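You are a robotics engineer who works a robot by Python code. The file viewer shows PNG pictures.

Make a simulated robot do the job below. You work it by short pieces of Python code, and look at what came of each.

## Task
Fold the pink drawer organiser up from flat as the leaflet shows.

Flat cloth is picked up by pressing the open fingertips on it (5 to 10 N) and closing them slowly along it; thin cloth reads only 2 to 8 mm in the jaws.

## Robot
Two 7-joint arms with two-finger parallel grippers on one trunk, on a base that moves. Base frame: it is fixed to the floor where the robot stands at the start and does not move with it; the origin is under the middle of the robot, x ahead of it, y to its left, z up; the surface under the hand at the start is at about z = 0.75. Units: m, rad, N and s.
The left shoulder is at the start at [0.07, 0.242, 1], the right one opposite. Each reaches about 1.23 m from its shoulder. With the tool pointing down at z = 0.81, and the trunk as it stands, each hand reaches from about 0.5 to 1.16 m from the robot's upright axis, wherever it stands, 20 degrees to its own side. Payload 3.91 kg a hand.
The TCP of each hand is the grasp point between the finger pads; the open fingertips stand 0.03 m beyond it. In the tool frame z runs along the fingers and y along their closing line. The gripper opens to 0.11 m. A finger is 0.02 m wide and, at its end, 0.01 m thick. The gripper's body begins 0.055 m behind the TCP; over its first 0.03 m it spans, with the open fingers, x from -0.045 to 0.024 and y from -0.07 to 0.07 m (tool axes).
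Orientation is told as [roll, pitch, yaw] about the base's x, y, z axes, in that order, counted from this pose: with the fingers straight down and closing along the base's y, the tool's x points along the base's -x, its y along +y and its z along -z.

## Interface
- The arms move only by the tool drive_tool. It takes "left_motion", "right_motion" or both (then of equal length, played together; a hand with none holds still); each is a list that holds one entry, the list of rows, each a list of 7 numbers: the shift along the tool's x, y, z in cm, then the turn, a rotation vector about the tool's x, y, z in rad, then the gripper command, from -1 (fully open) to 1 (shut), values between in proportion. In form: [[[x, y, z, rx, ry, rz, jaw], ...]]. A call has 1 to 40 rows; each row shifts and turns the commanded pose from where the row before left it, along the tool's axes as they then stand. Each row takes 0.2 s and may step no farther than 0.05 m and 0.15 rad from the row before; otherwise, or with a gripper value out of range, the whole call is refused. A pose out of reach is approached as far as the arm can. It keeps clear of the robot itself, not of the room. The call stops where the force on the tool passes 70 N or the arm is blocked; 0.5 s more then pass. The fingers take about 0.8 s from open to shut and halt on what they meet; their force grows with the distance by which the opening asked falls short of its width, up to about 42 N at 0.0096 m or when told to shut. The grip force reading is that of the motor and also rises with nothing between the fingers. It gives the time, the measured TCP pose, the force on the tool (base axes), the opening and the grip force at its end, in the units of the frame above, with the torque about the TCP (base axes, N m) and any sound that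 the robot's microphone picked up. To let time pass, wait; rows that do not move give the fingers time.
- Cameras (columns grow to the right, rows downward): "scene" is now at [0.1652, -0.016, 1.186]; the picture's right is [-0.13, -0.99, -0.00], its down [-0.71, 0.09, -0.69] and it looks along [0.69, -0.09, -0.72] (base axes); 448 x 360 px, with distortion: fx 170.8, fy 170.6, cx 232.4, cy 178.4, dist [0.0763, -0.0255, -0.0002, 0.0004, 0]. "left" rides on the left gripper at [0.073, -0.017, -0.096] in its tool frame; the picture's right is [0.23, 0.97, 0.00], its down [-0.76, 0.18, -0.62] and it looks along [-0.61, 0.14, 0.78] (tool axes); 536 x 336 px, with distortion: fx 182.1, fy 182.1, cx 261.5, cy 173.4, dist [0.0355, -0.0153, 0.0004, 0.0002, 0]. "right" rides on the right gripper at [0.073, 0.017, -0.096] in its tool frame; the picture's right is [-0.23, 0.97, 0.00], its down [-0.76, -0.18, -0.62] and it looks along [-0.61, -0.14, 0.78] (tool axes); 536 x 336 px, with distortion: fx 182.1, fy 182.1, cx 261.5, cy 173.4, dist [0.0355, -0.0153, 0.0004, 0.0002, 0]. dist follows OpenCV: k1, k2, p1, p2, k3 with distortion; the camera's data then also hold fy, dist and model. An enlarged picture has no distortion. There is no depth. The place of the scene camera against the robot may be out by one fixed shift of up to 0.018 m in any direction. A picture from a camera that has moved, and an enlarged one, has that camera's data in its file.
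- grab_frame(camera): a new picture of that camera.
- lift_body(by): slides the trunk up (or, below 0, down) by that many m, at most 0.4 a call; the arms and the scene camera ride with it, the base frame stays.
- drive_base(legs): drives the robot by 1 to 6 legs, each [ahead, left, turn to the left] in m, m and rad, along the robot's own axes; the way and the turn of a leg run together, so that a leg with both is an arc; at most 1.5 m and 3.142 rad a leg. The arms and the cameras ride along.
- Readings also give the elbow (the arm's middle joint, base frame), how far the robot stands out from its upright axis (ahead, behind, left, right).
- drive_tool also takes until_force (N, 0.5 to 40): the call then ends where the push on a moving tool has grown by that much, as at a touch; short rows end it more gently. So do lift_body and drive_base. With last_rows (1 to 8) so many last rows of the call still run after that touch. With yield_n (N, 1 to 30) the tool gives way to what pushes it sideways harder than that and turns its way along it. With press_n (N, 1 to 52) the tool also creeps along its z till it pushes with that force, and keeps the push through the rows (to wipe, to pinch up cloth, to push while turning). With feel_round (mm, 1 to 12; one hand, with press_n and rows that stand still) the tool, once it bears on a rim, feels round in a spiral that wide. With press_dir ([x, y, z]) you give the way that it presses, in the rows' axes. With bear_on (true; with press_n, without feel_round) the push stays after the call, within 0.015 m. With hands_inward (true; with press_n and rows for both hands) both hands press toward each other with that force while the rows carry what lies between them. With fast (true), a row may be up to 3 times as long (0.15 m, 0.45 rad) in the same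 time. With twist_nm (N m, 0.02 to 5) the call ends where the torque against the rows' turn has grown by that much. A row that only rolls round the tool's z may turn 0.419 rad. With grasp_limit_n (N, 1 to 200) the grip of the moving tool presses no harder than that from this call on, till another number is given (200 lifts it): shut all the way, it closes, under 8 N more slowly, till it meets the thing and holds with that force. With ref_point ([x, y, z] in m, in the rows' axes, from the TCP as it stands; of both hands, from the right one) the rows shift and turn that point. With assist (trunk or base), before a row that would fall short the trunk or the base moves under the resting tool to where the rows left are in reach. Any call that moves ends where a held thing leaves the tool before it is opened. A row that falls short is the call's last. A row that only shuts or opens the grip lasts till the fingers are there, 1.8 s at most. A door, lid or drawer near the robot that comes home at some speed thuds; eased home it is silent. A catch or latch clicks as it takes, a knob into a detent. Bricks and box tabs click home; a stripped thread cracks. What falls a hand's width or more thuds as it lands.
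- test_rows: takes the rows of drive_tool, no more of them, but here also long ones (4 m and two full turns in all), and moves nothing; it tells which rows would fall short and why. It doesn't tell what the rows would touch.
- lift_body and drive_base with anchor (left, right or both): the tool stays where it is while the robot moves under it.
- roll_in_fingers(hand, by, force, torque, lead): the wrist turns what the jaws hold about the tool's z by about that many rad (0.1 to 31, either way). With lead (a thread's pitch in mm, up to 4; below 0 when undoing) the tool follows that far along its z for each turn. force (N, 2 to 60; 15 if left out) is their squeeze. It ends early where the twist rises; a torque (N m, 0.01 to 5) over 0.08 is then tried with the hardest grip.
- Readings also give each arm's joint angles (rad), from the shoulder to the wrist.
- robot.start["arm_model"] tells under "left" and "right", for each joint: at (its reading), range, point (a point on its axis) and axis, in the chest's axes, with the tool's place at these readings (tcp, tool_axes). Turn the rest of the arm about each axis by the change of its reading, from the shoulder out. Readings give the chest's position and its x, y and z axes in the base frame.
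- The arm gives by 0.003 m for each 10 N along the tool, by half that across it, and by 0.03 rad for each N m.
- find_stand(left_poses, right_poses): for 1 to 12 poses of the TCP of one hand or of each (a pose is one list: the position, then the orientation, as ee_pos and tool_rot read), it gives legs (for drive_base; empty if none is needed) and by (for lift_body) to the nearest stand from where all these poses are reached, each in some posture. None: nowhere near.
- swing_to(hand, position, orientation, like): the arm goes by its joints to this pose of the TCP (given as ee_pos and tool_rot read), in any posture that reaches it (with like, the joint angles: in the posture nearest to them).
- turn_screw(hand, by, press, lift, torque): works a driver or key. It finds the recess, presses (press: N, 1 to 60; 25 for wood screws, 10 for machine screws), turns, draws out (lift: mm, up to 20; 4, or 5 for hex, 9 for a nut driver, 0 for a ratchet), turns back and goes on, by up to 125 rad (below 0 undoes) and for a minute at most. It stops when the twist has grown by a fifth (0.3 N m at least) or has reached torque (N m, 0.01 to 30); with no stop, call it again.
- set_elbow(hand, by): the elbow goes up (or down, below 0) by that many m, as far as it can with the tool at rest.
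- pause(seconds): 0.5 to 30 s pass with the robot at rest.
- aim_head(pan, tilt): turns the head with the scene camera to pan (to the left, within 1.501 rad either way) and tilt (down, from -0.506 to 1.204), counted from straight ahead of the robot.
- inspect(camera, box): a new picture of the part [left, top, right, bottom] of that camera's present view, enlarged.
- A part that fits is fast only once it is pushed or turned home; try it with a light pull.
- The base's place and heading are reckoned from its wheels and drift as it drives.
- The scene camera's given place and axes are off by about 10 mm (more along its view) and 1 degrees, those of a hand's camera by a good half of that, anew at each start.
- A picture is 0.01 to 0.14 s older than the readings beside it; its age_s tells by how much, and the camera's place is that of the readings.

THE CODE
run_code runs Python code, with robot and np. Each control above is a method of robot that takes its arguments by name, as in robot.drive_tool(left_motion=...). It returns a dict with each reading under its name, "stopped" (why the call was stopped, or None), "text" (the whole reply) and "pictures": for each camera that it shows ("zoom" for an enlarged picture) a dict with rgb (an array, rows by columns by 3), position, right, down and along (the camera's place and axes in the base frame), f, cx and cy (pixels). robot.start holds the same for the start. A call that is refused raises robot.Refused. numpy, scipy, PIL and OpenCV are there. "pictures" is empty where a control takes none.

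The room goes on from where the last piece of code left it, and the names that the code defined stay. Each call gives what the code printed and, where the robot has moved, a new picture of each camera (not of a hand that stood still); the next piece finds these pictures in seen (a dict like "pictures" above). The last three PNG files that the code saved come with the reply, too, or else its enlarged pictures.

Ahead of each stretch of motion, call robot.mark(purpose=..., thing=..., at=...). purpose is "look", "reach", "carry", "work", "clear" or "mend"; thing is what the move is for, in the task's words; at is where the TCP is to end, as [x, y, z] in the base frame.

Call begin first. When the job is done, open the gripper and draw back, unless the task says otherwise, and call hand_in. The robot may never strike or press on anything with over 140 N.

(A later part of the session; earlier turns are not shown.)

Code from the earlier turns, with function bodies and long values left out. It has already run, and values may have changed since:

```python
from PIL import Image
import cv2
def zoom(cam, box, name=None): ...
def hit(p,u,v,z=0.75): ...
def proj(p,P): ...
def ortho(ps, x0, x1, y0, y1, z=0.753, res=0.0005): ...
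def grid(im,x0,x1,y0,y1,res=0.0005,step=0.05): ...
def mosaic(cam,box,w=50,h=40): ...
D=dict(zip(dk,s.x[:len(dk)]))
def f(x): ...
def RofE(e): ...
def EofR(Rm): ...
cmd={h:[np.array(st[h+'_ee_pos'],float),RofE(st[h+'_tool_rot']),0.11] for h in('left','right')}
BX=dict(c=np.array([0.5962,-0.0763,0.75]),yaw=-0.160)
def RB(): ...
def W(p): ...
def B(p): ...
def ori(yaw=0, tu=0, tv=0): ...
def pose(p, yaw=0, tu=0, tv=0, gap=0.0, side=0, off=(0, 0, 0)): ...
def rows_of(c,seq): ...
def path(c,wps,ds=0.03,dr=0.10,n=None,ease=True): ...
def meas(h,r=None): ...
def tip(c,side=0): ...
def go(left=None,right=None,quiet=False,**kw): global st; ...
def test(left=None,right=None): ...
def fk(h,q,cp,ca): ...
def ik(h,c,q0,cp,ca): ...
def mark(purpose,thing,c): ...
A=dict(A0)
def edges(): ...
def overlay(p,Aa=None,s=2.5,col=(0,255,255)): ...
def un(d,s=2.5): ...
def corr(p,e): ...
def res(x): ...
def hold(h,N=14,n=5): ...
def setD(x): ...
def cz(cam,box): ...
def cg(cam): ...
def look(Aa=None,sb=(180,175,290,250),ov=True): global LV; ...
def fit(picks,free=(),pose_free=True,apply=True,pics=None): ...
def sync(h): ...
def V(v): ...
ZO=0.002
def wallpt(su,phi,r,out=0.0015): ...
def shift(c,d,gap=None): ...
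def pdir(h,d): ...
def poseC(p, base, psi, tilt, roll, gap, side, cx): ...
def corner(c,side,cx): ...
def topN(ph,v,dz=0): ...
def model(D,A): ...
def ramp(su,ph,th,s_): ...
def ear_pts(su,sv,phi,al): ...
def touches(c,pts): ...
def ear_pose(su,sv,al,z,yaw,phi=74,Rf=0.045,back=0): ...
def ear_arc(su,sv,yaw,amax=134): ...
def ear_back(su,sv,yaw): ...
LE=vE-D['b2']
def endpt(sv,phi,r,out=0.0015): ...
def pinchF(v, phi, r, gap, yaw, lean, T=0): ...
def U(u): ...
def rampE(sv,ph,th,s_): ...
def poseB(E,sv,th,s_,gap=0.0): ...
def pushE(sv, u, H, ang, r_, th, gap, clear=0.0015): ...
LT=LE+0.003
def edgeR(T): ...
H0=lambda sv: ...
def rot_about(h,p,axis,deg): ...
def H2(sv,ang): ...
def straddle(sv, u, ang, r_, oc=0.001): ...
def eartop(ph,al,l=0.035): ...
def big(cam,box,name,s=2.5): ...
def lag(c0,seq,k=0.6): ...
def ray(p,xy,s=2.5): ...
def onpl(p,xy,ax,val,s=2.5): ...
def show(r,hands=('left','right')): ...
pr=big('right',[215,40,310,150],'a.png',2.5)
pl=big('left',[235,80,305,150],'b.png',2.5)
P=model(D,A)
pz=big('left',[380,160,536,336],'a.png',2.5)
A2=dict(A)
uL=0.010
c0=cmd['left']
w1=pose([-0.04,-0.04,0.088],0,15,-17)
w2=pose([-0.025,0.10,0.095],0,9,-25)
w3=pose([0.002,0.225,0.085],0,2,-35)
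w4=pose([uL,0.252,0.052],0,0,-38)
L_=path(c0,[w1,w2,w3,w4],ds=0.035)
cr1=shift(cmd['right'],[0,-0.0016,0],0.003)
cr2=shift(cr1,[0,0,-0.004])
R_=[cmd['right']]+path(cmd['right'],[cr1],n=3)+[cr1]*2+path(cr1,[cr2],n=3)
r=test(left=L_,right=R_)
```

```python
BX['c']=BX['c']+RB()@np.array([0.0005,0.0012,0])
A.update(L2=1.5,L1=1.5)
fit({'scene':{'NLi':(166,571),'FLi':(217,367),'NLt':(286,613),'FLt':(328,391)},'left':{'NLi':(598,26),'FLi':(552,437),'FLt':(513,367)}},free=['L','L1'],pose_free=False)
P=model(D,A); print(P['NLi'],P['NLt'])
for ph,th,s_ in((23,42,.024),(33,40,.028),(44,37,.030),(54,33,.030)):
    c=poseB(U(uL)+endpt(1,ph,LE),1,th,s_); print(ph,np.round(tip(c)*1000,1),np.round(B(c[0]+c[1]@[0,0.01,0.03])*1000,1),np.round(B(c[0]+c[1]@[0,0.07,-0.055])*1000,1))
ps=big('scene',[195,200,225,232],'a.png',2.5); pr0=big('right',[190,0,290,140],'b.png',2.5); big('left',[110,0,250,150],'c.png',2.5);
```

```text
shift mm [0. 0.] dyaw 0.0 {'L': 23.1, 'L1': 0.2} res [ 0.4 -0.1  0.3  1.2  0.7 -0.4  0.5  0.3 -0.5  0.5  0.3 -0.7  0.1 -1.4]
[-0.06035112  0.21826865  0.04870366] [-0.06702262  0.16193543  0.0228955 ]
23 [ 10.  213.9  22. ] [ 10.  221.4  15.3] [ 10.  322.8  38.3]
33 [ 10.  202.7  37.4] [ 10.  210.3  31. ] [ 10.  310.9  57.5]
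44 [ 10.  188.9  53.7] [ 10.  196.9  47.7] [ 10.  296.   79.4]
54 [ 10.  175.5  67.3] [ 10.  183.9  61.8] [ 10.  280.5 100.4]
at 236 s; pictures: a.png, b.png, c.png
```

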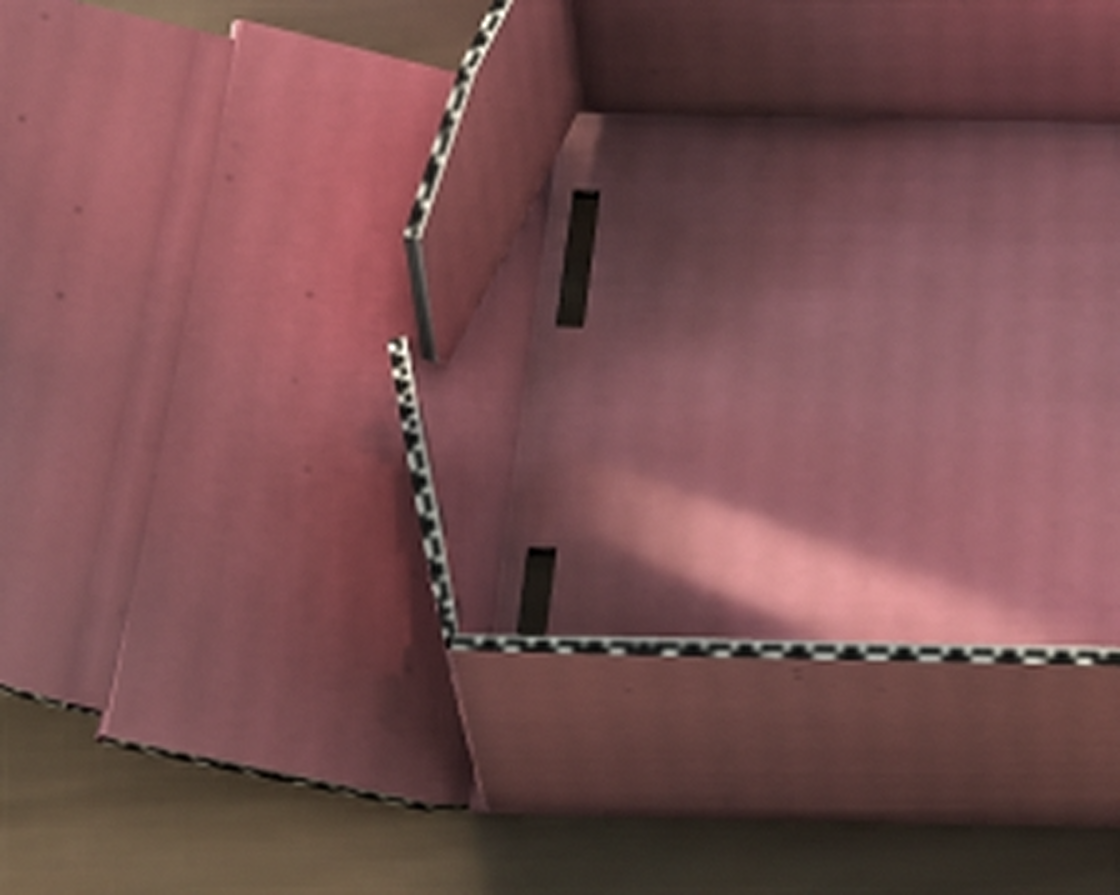

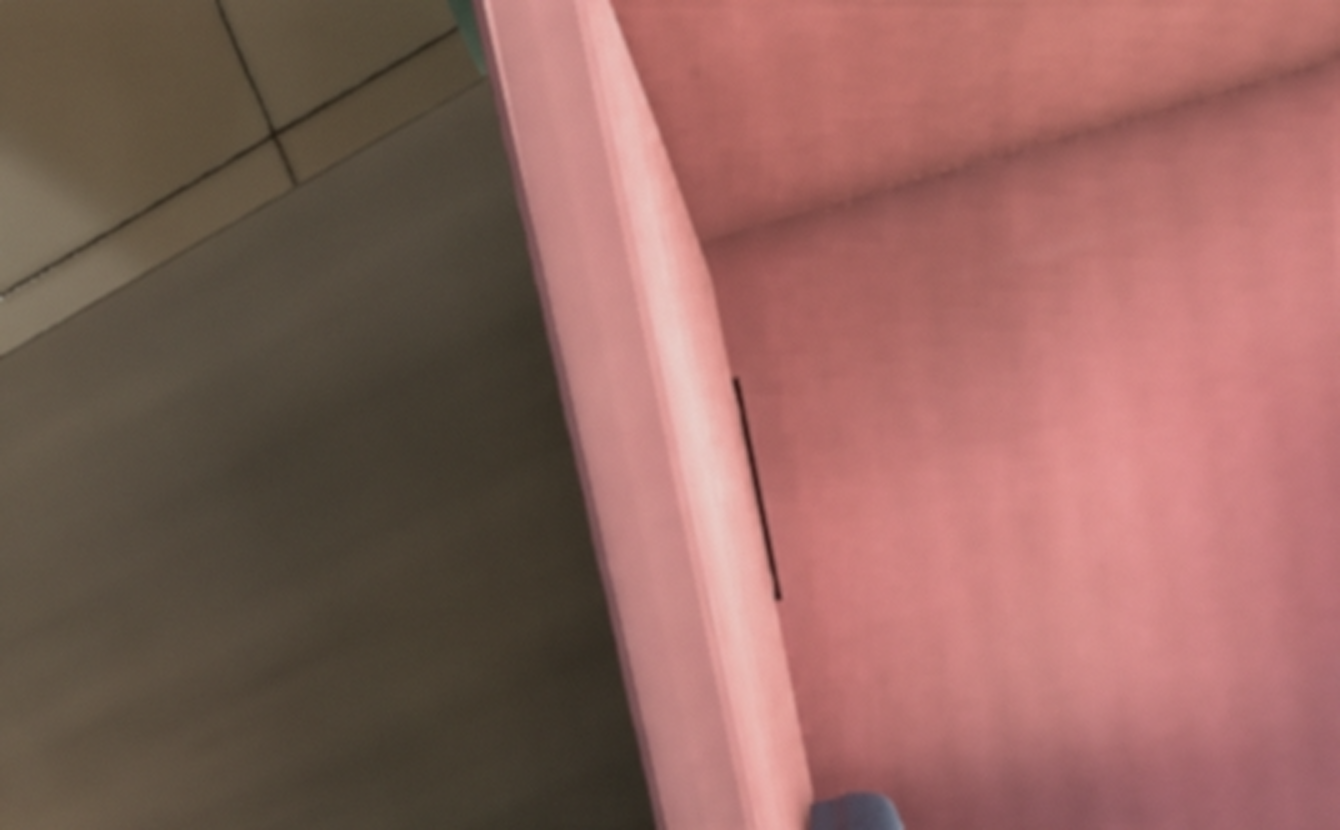

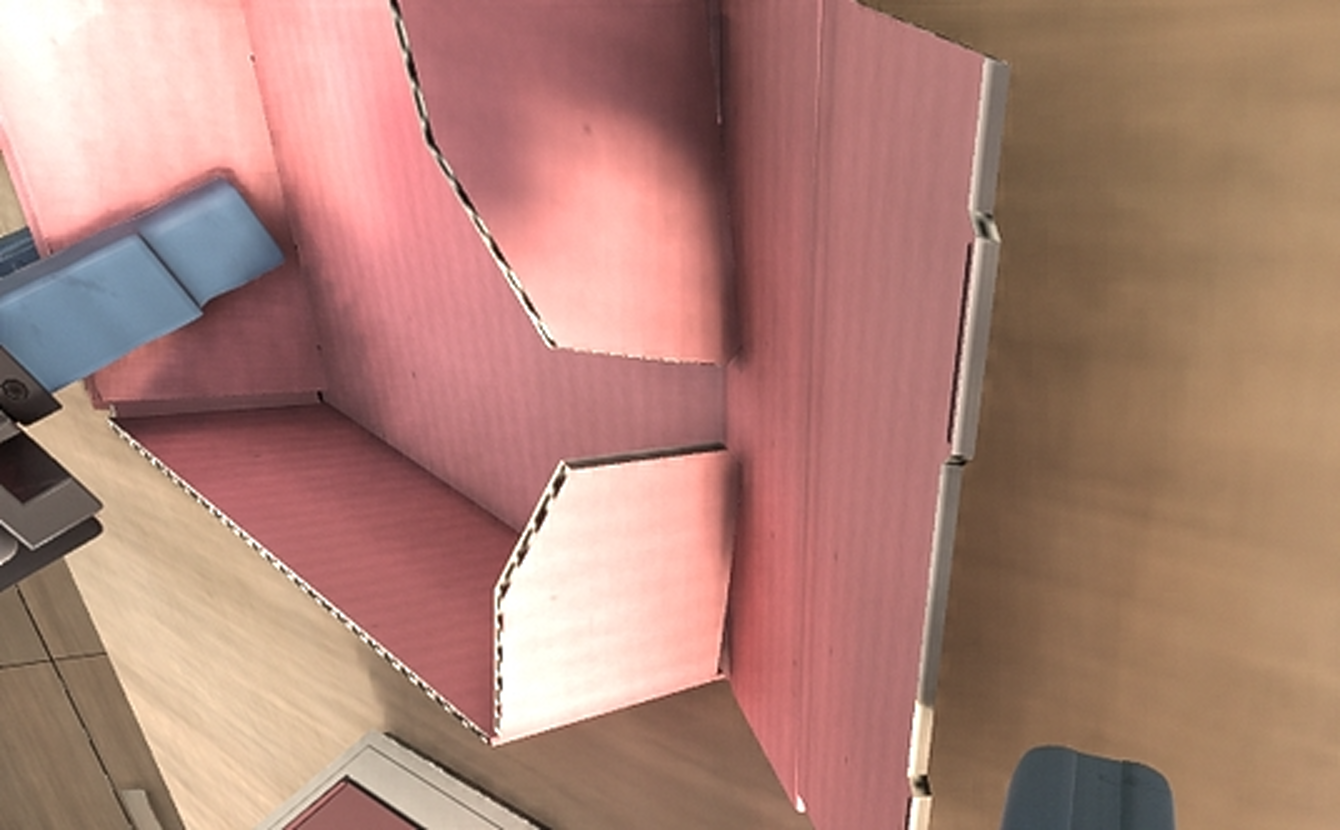

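```python
wp=[poseB(U(uL)+endpt(1,ph,LE),1,th,s_) for ph,th,s_ in((23,43,.028),(33,41,.027),(44,37,.026))]
pre=shift(wp[0],[0,0.016,0.002])
L_=path(cmd['left'],[pre,wp[0]],ds=0.015)+path(wp[0],wp[1:],ds=0.007)
r=test(left=L_)
if 'every row is in reach' in r['text']:
    mark('work','left end wall',wp[-1]); go(left=L_); A.update(L=44,NL=87,FL=87); look(sb=(160,165,290,250)); big('right',[190,0,290,140],'b.png',2.5)
```

```text
every row is in reach
left tip- [ 11.7 192.4  56.1] tip+ [ 11.7 192.4  56.1] err [ 1.8  1.1 -0.8] [-0.2  0.1 -0.3] F [ 0.1  2.4 -0.2] T [ 0.04 -0.05  0.  ] gap 0.0 32.5
right tip- [  15.3 -109.8   15.3] tip+ [  15.3 -100.5   15.3] err [1.8 0.9 3.5] [ 0.3  0.1 -0.2] F [-0.7 -2.   9.2] T [ 0.12  0.03 -0.14] gap 0.0093 24.9
    ['time_s: 238.6']
at 239 s; pictures: scene, left, a.png, c.png, b.png
```

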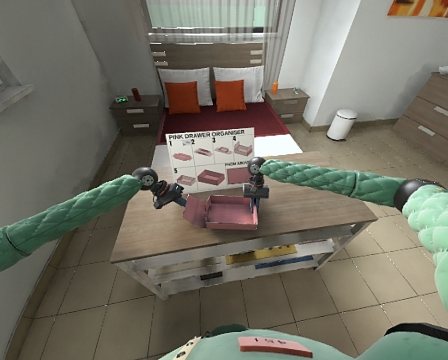

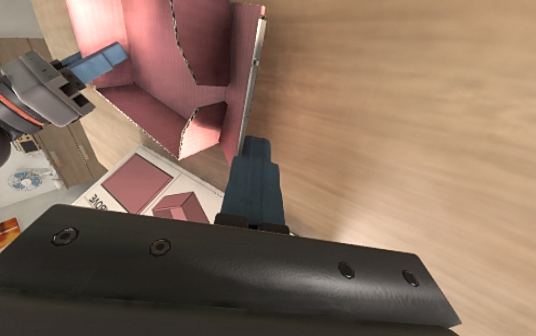

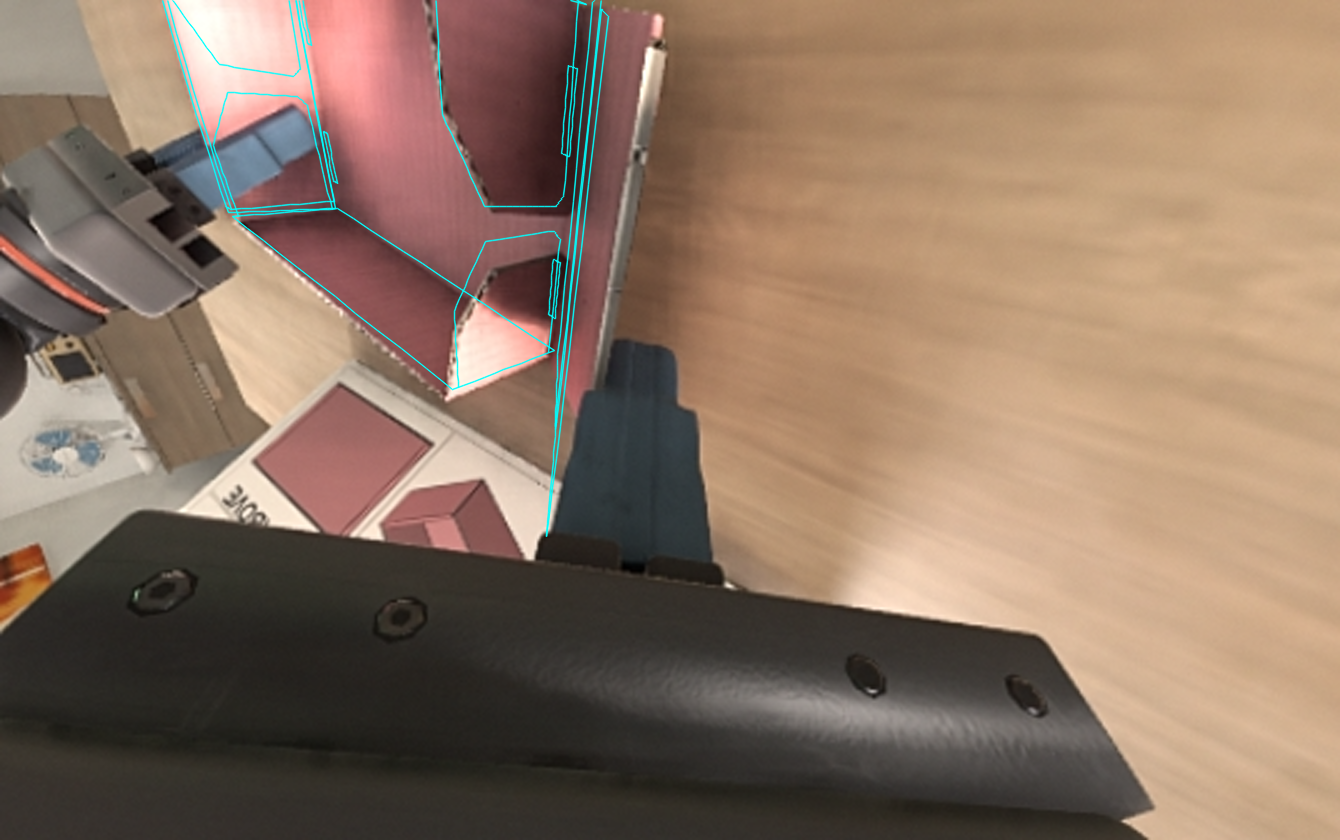

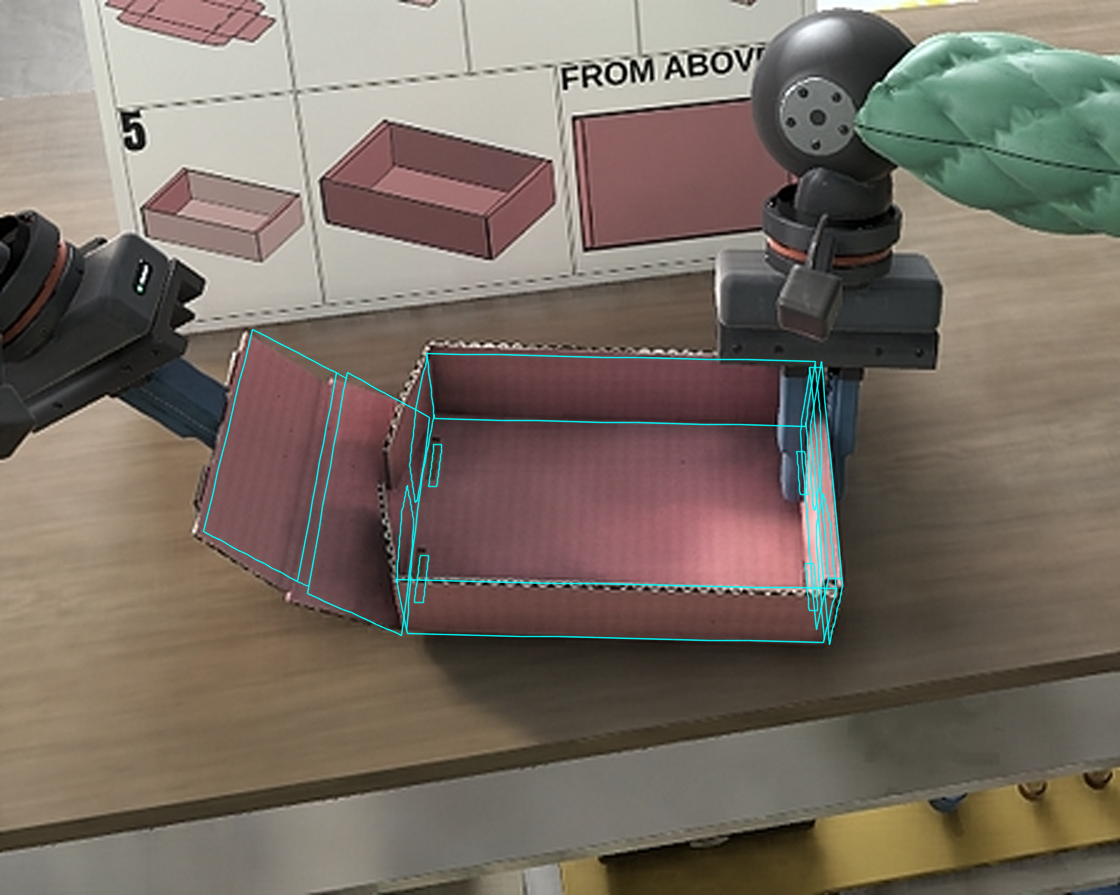

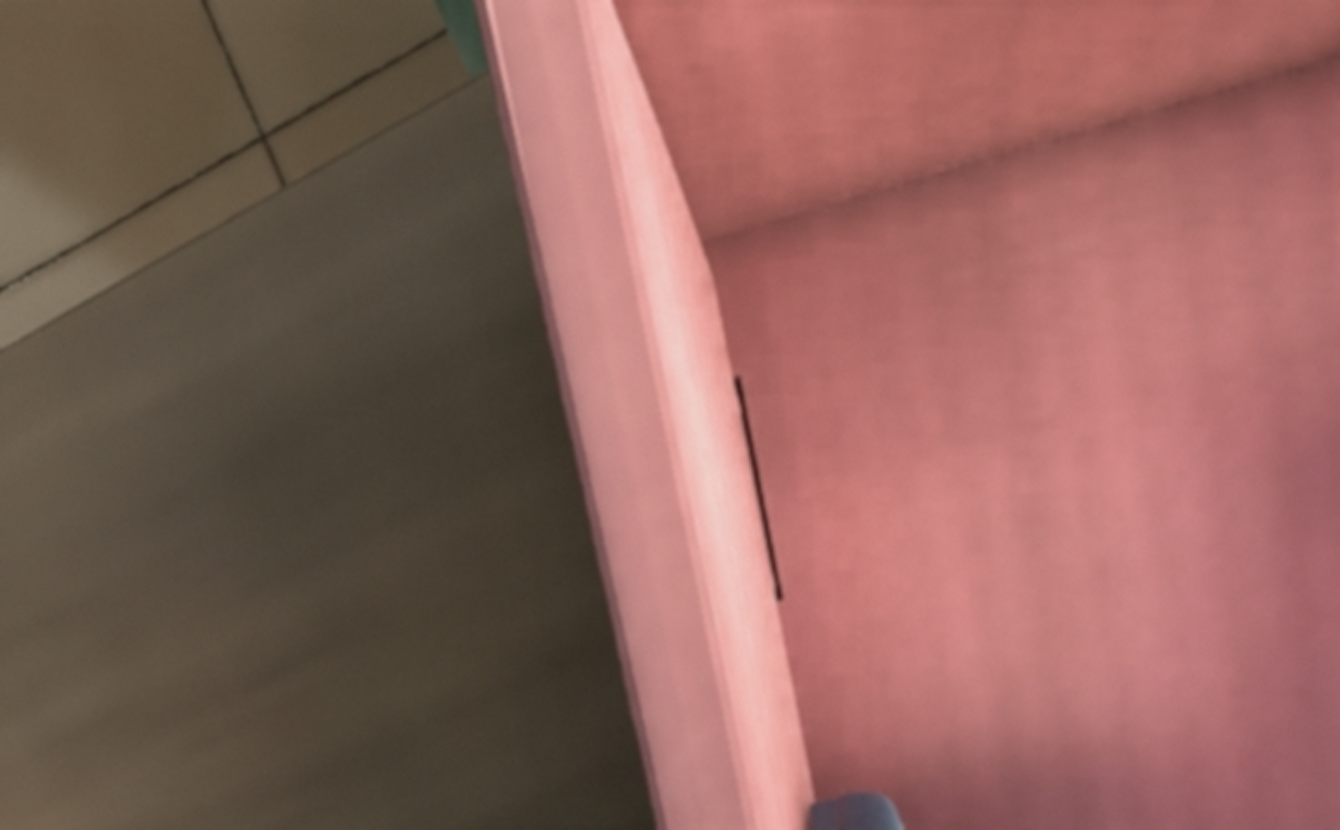

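```python
ps=big('scene',[195,200,225,232],'a.png',2.5); ps2=big('scene',[178,192,222,236],'b.png',2.5); plz=big('left',[140,0,280,170],'c.png',2.5)
A.update(L2=10)
fit({'scene':{'NLi':(195,531),'FLi':(248,333),'NLt':(287,599),'FLt':(331,378)},'left':{'NLi':(660,16),'FLe2':(495,270),'NLe2':(492,211),'FLw':(448,399)}},free=['L','L1','NL','FL','F'],pose_free=False,apply=False)
```

```text
shift mm [-0.  0.] dyaw 0.0 {'L': 34.7, 'L1': 4.2, 'NL': 84.5, 'FL': 76.9, 'F': 82.5} res [ 0.6  2.1 -0.5  1.2  2.7  0.7  1.8  0.9 -0.5  6.6 -0.1  0.1  0.3 -1.4  3.7 -0.5]
at 239 s; pictures: a.png, b.png, c.png
```

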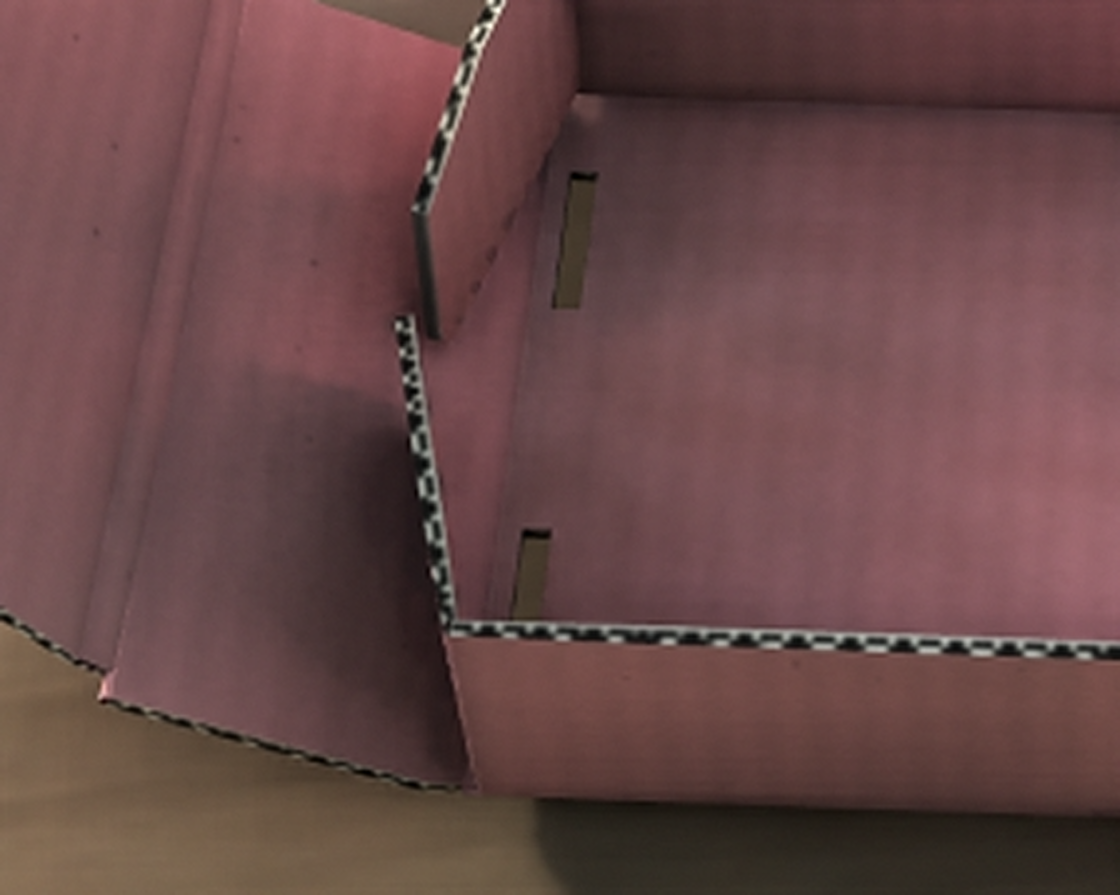

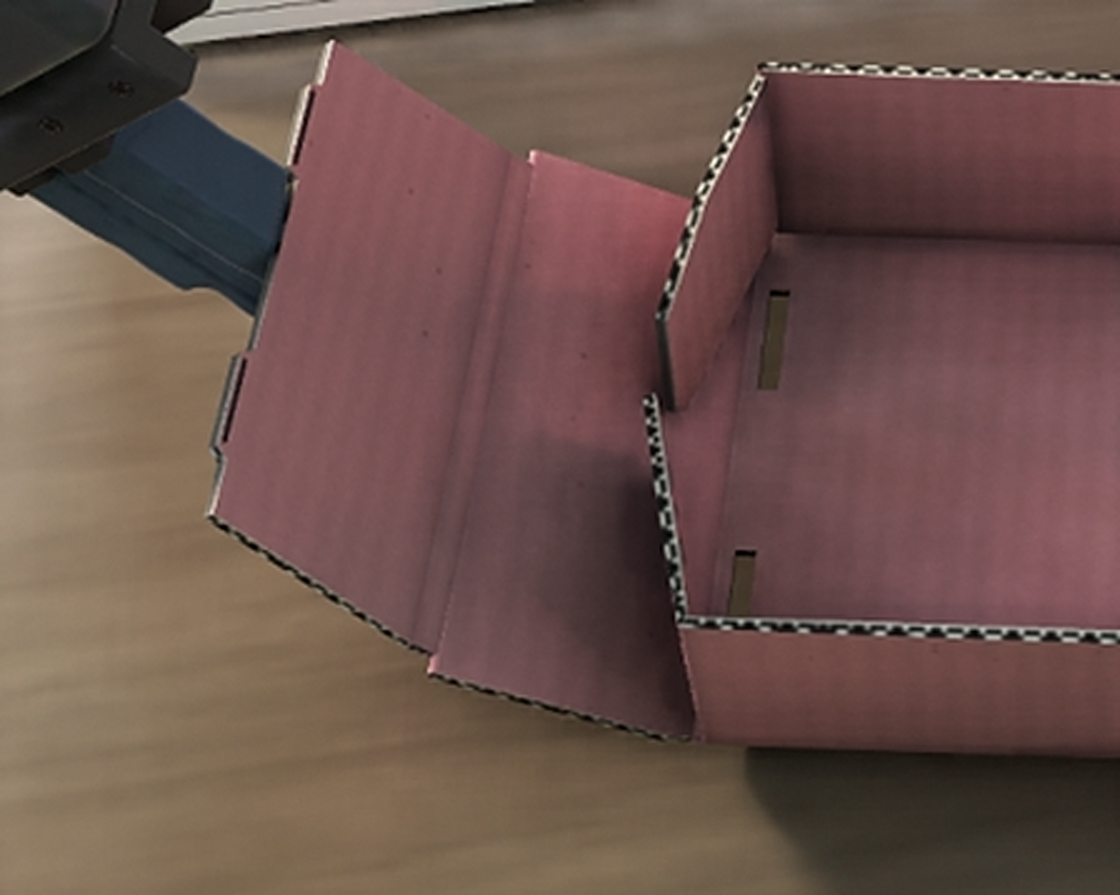

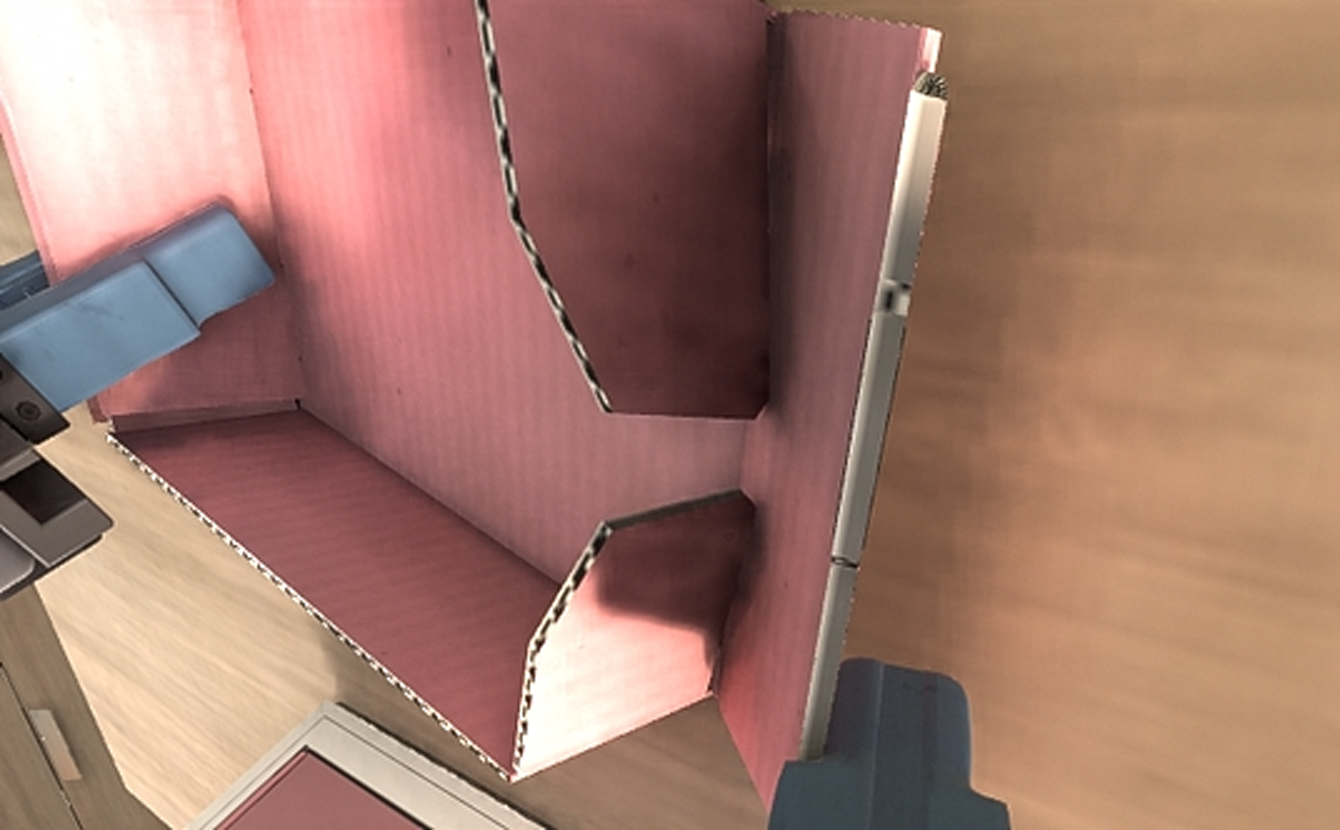

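```python
st=robot.pause(seconds=2); show(st)
ps_b=big('scene',[195,200,225,232],'a.png',2.5); plz_b=big('left',[140,0,280,170],'c.png',2.5)
Image.fromarray(cv2.resize(np.dstack([ps['rgb'][...,0],ps_b['rgb'][...,0],ps_b['rgb'][...,0]]),None,fx=2.5,fy=2.5,interpolation=cv2.INTER_CUBIC)).save('b.png')
```

```text
left tip- [ 11.5 192.1  55.9] tip+ [ 11.5 192.1  55.9] err [ 1.6  0.8 -1. ] [-0.2  0.1 -0.3] Fm [-0.2  2.  -0.2] T [-0.01  0.01  0.04] gap 0.0 32.4
right tip- [  15.4 -109.6   15.3] tip+ [  15.4 -100.3   15.3] err [1.9 1.1 3.5] [ 0.2  0.1 -0.2] Fm [-1.1 -2.1  9.1] T [-0.01  0.05 -0.03] gap 0.0093 24.8
    ['time_s: 240.6']
at 241 s; pictures: scene, a.png, c.png, b.png
```

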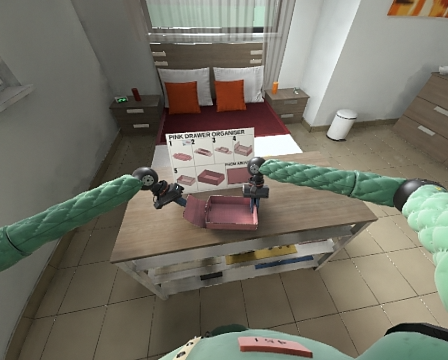

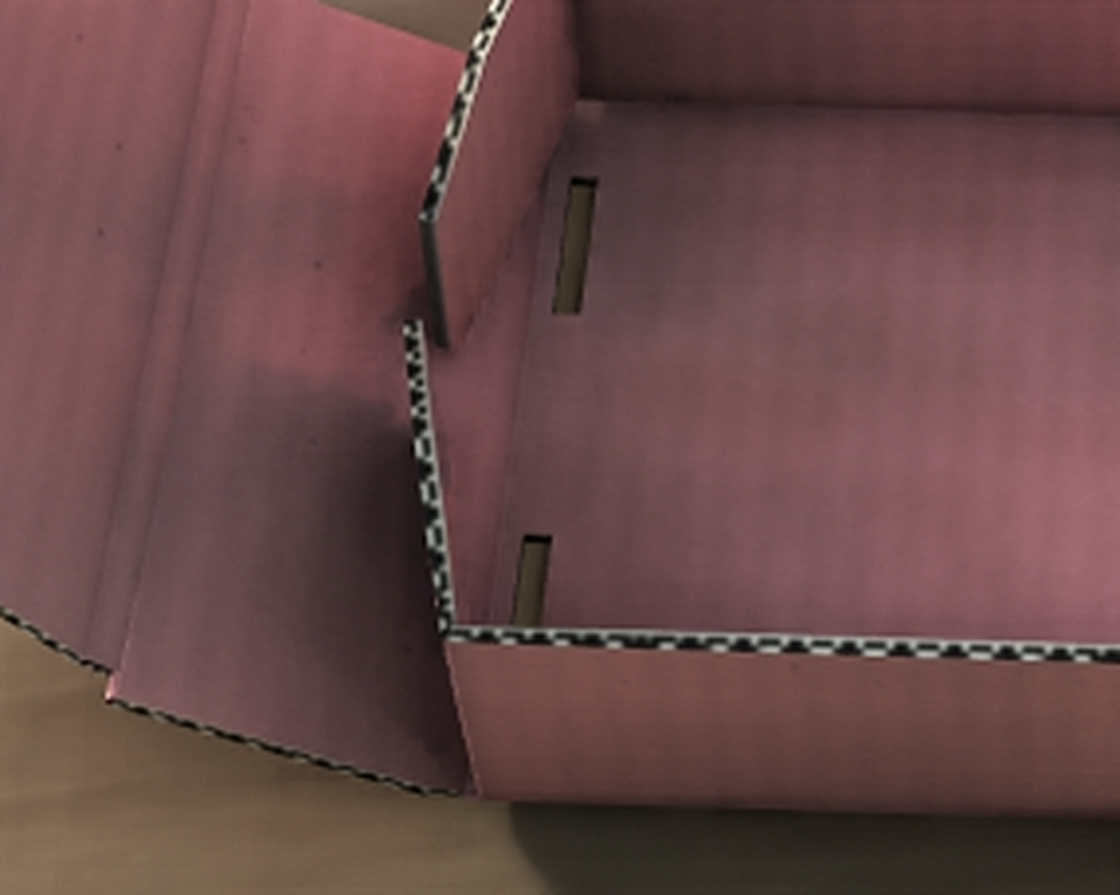

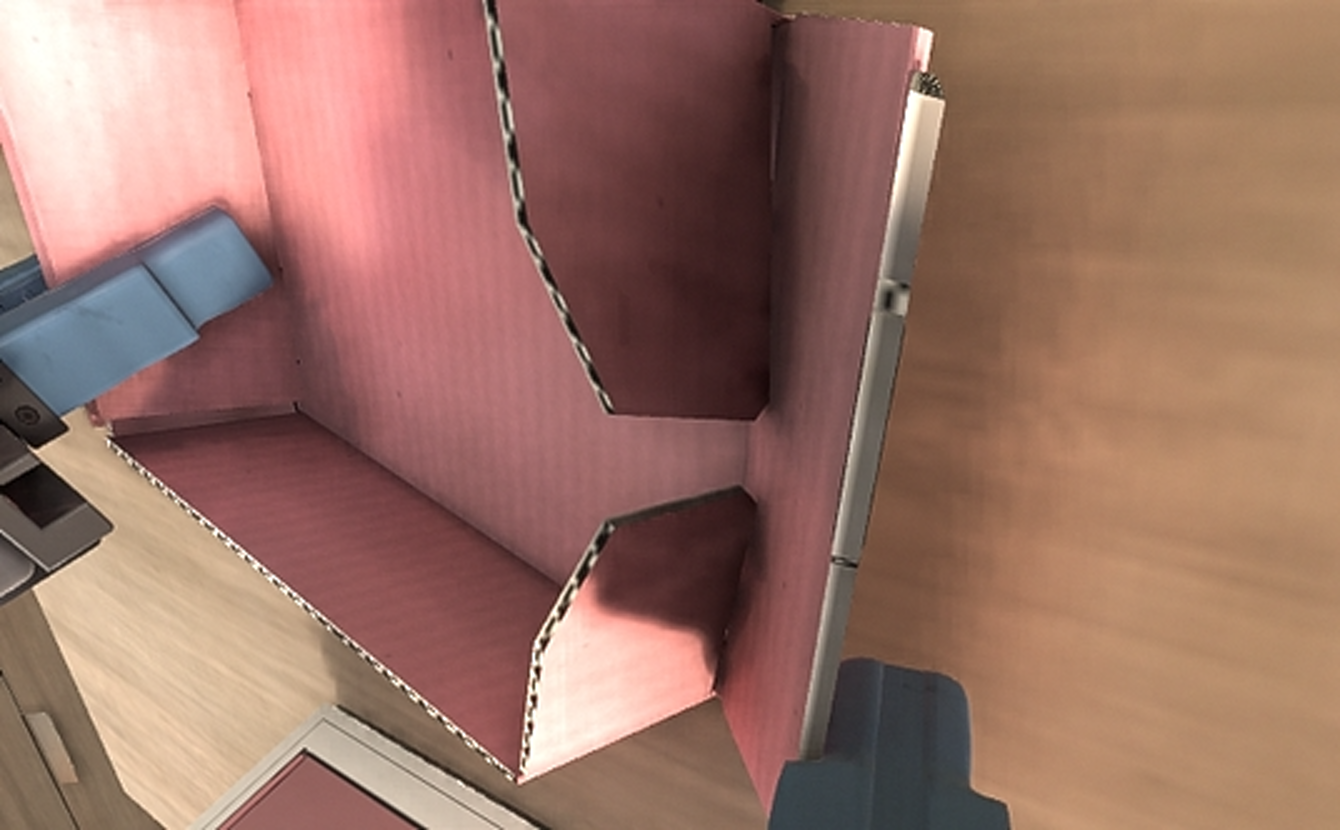

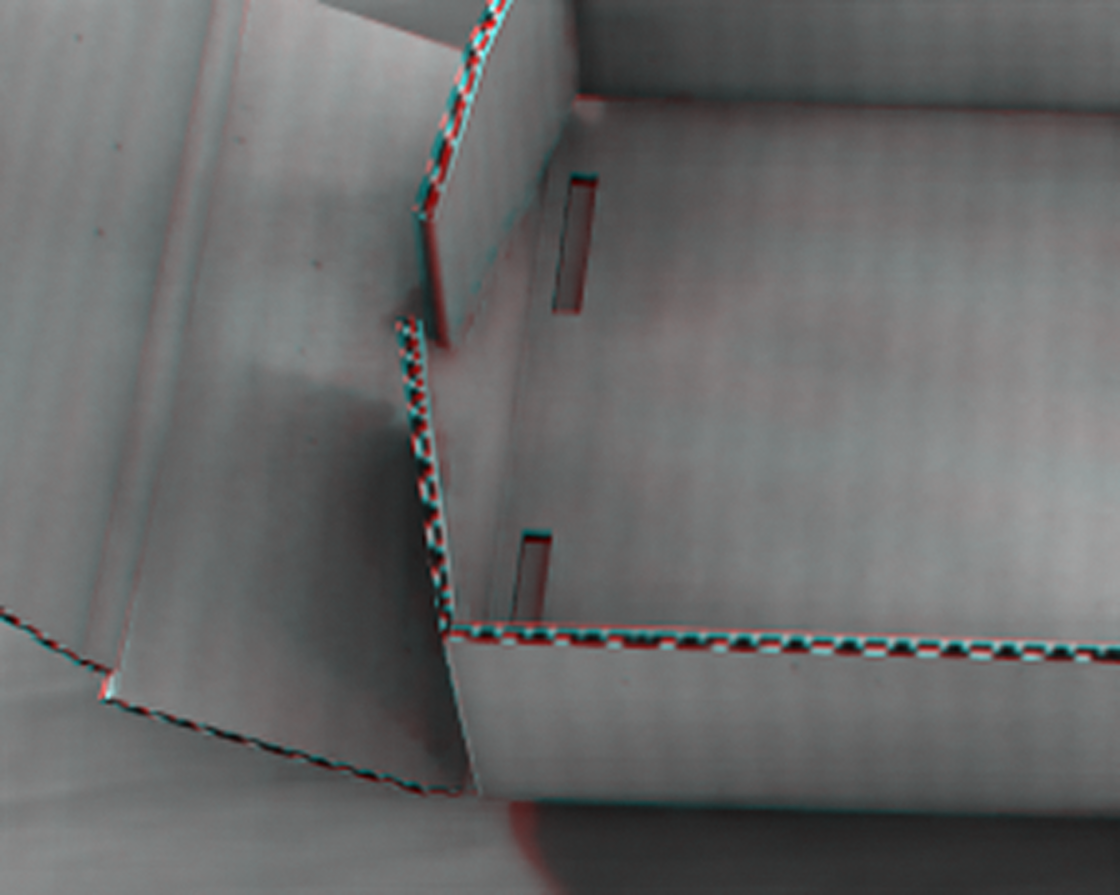

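```python
wp=[poseB(U(uL)+endpt(1,ph,r_),1,th,s_) for ph,r_,th,s_ in((50,LE-0.002,35,.026),(57,LE-0.002,32,.026))]
L_=path(cmd['left'],wp,n=14)+[wp[-1]]*2
r=test(left=L_)
if 'every row is in reach' in r['text']:
    mark('work','left end wall',wp[-1]); go(left=L_); A.update(L=46,L1=8,L2=8,NL=87,FL=87); look(sb=(160,165,290,250)); big('scene',[178,192,222,236],'b.png',2.5)
```

```text
every row is in reach
left tip- [ 11.3 171.8  72.2] tip+ [ 11.3 171.8  72.2] err [ 1.4  0.  -0.5] [-0.6  0.2 -0.2] Fm [-1.4  1.8  2.7] T [-0.02 -0.   -0.01] gap 0.0 32.5
right tip- [  15.3 -109.4   15.6] tip+ [  15.3 -100.1   15.6] err [1.8 1.4 3.8] [ 0.1  0.1 -0.2] Fm [-0.4 -1.   8.6] T [-0.03  0.06 -0.03] gap 0.0093 24.4
    ['time_s: 243.9']
at 244 s; pictures: scene, left, a.png, c.png, b.png
```

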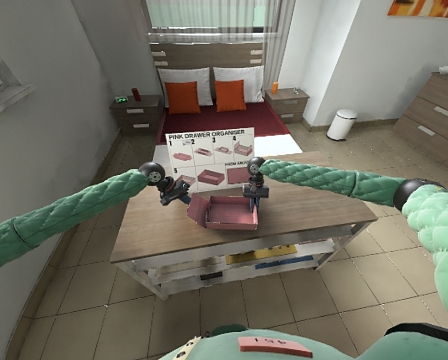

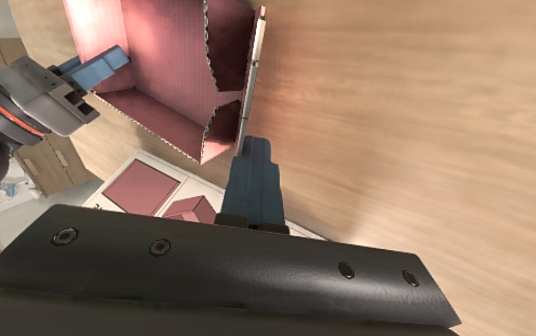

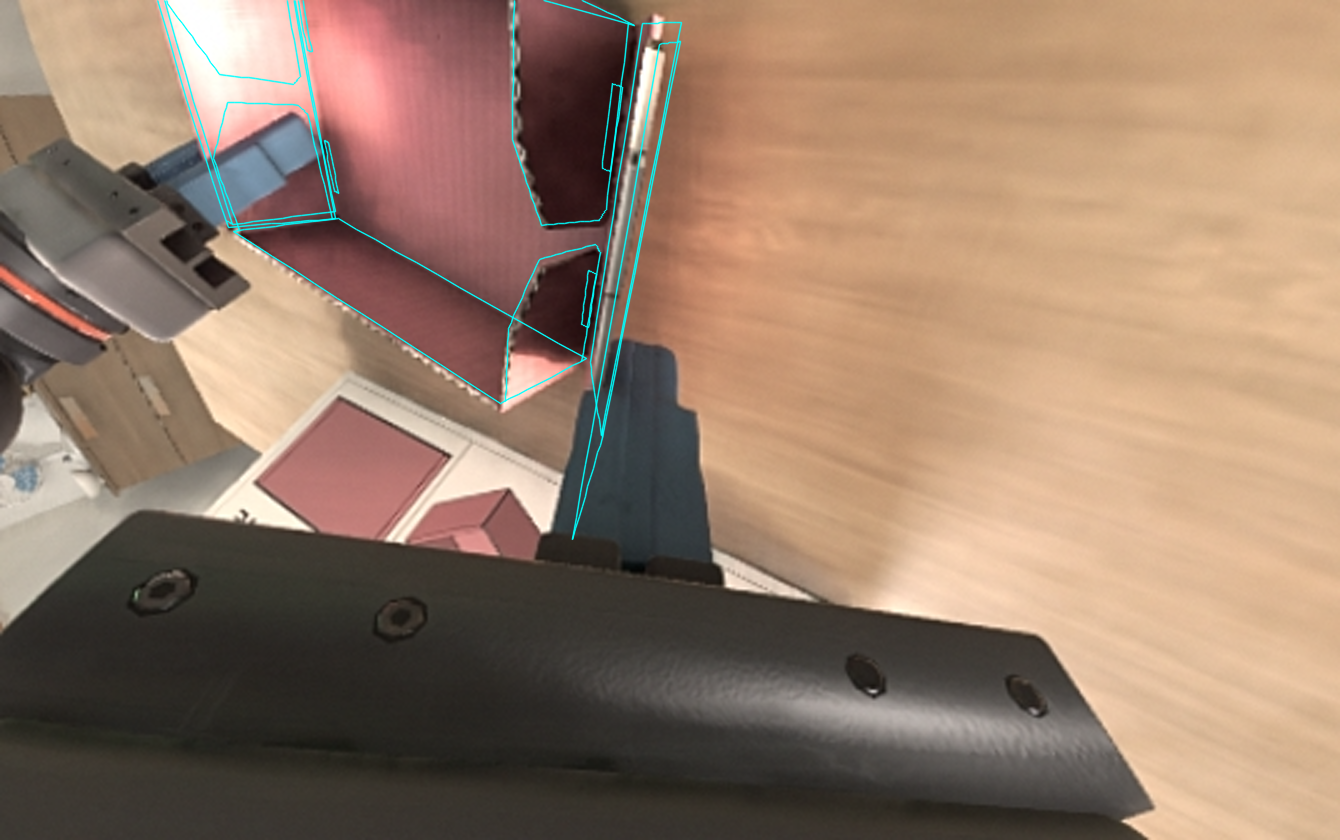

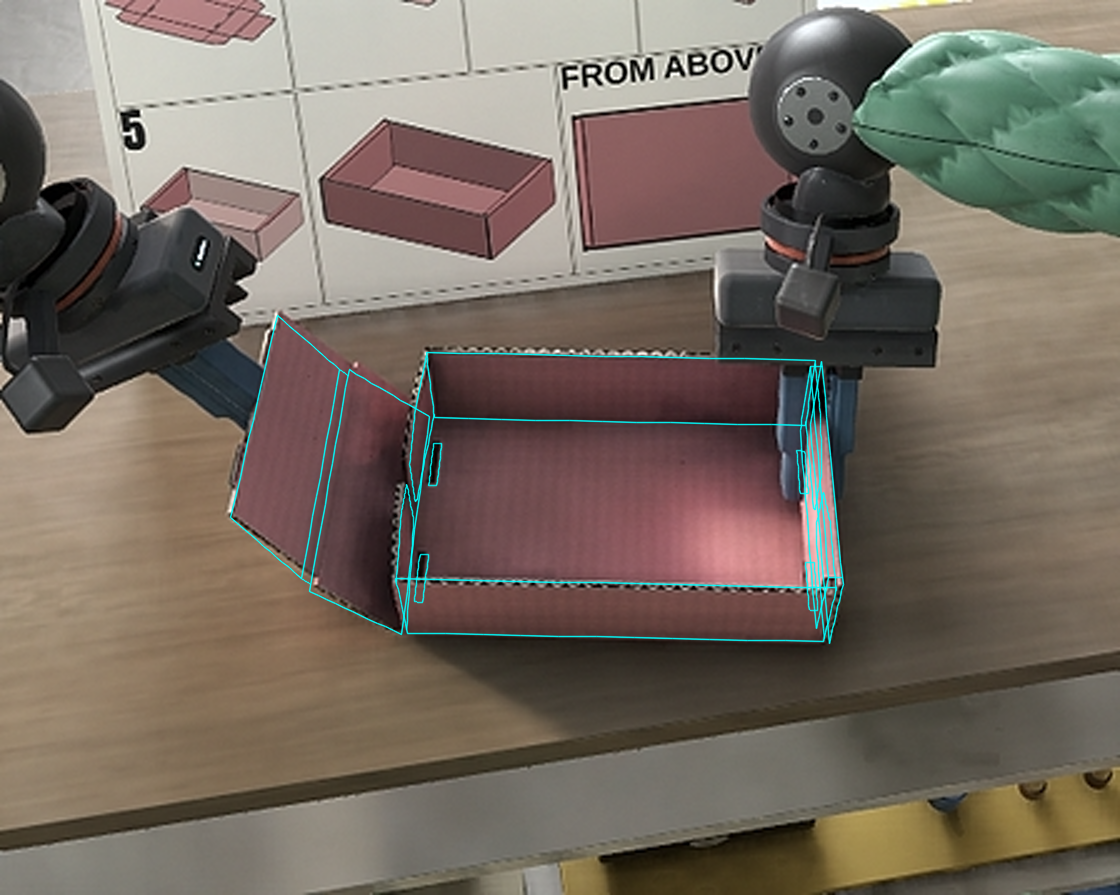

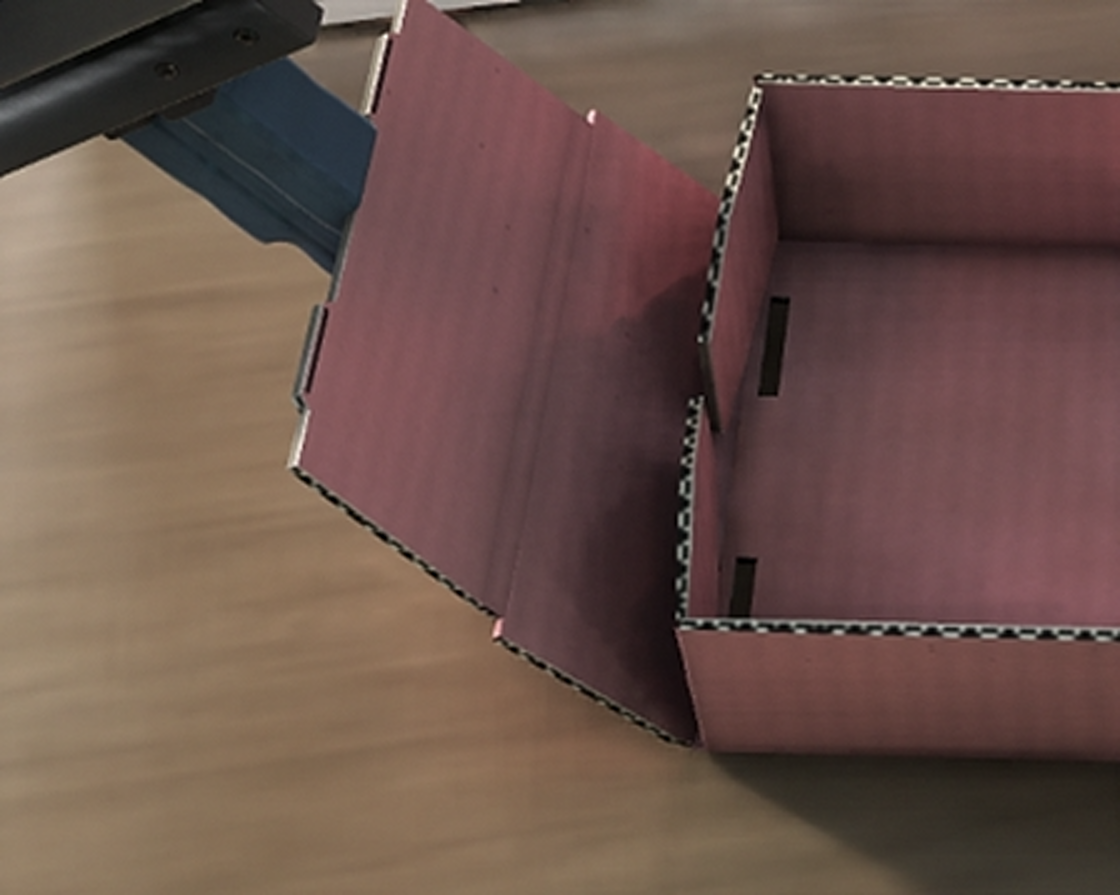

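```python
wp=[pushE(1,uL,H0(1),ph,r_,th,0) for ph,r_,th in((70,.1025,27),(83,.103,21),(95,.104,15))]
wp+=[pushE(1,uL,H2(1,an),an,r_,th,g) for an,r_,th,g in((115,.040,14,.008),(130,.043,12,.022),(145,.046,9,.037),(158,.048,6,.05),(168,.049,4,.058))]
for c in wp: print(np.round(tip(c,-1)*1000,1),np.round(tip(c,1)*1000,1))
L_=lag(cmd['left'],path(cmd['left'],wp,ds=0.008))
r=test(left=L_); print(len(L_))
if 'every row is in reach' in r['text']:
    mark('work','left end wall and inner wall',wp[-1]); go(left=L_); A.update(L=90,L1=38,L2=38,NL=90,FL=90); look(sb=(160,165,290,250)); big('scene',[178,192,222,236],'b.png',2.5)
```

```text
[ 10.  153.5  94.8] [ 10.  153.5  94.8]
[ 10.  131.5 102. ] [ 10.  131.5 102. ]
[ 10.  110.2 104.6] [ 10.  110.2 104.6]
[ 10.  100.9 102.7] [ 10.  108.7 100.8]
[10.  89.2 99.8] [ 10.  110.8  95.3]
[10.  78.2 93.7] [ 10.  114.8  87.9]
[10.  70.6 85.6] [ 10.  120.3  80.4]
[10.  66.5 77.9] [ 10.  124.3  73.9]
every row is in reach
17
left tip- [11.  64.4 77.7] tip+ [ 11.2 122.6  73. ] err [ 1.1 -1.6 -0.6] [-0.6  0.  -0.2] F [ 0.6 -1.2  1.8] T [-0.14 -0.03  0.01] gap 0.0584 0.9
right tip- [  15.4 -109.7   15.6] tip+ [  15.4 -100.4   15.6] err [1.9 1.  3.8] [ 0.3  0.  -0. ] F [-0.5  0.8  9.1] T [0.03 0.   0.05] gap 0.0093 25.2
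    ['time_s: 247.4']
at 247 s; pictures: scene, left, a.png, c.png, b.png
```

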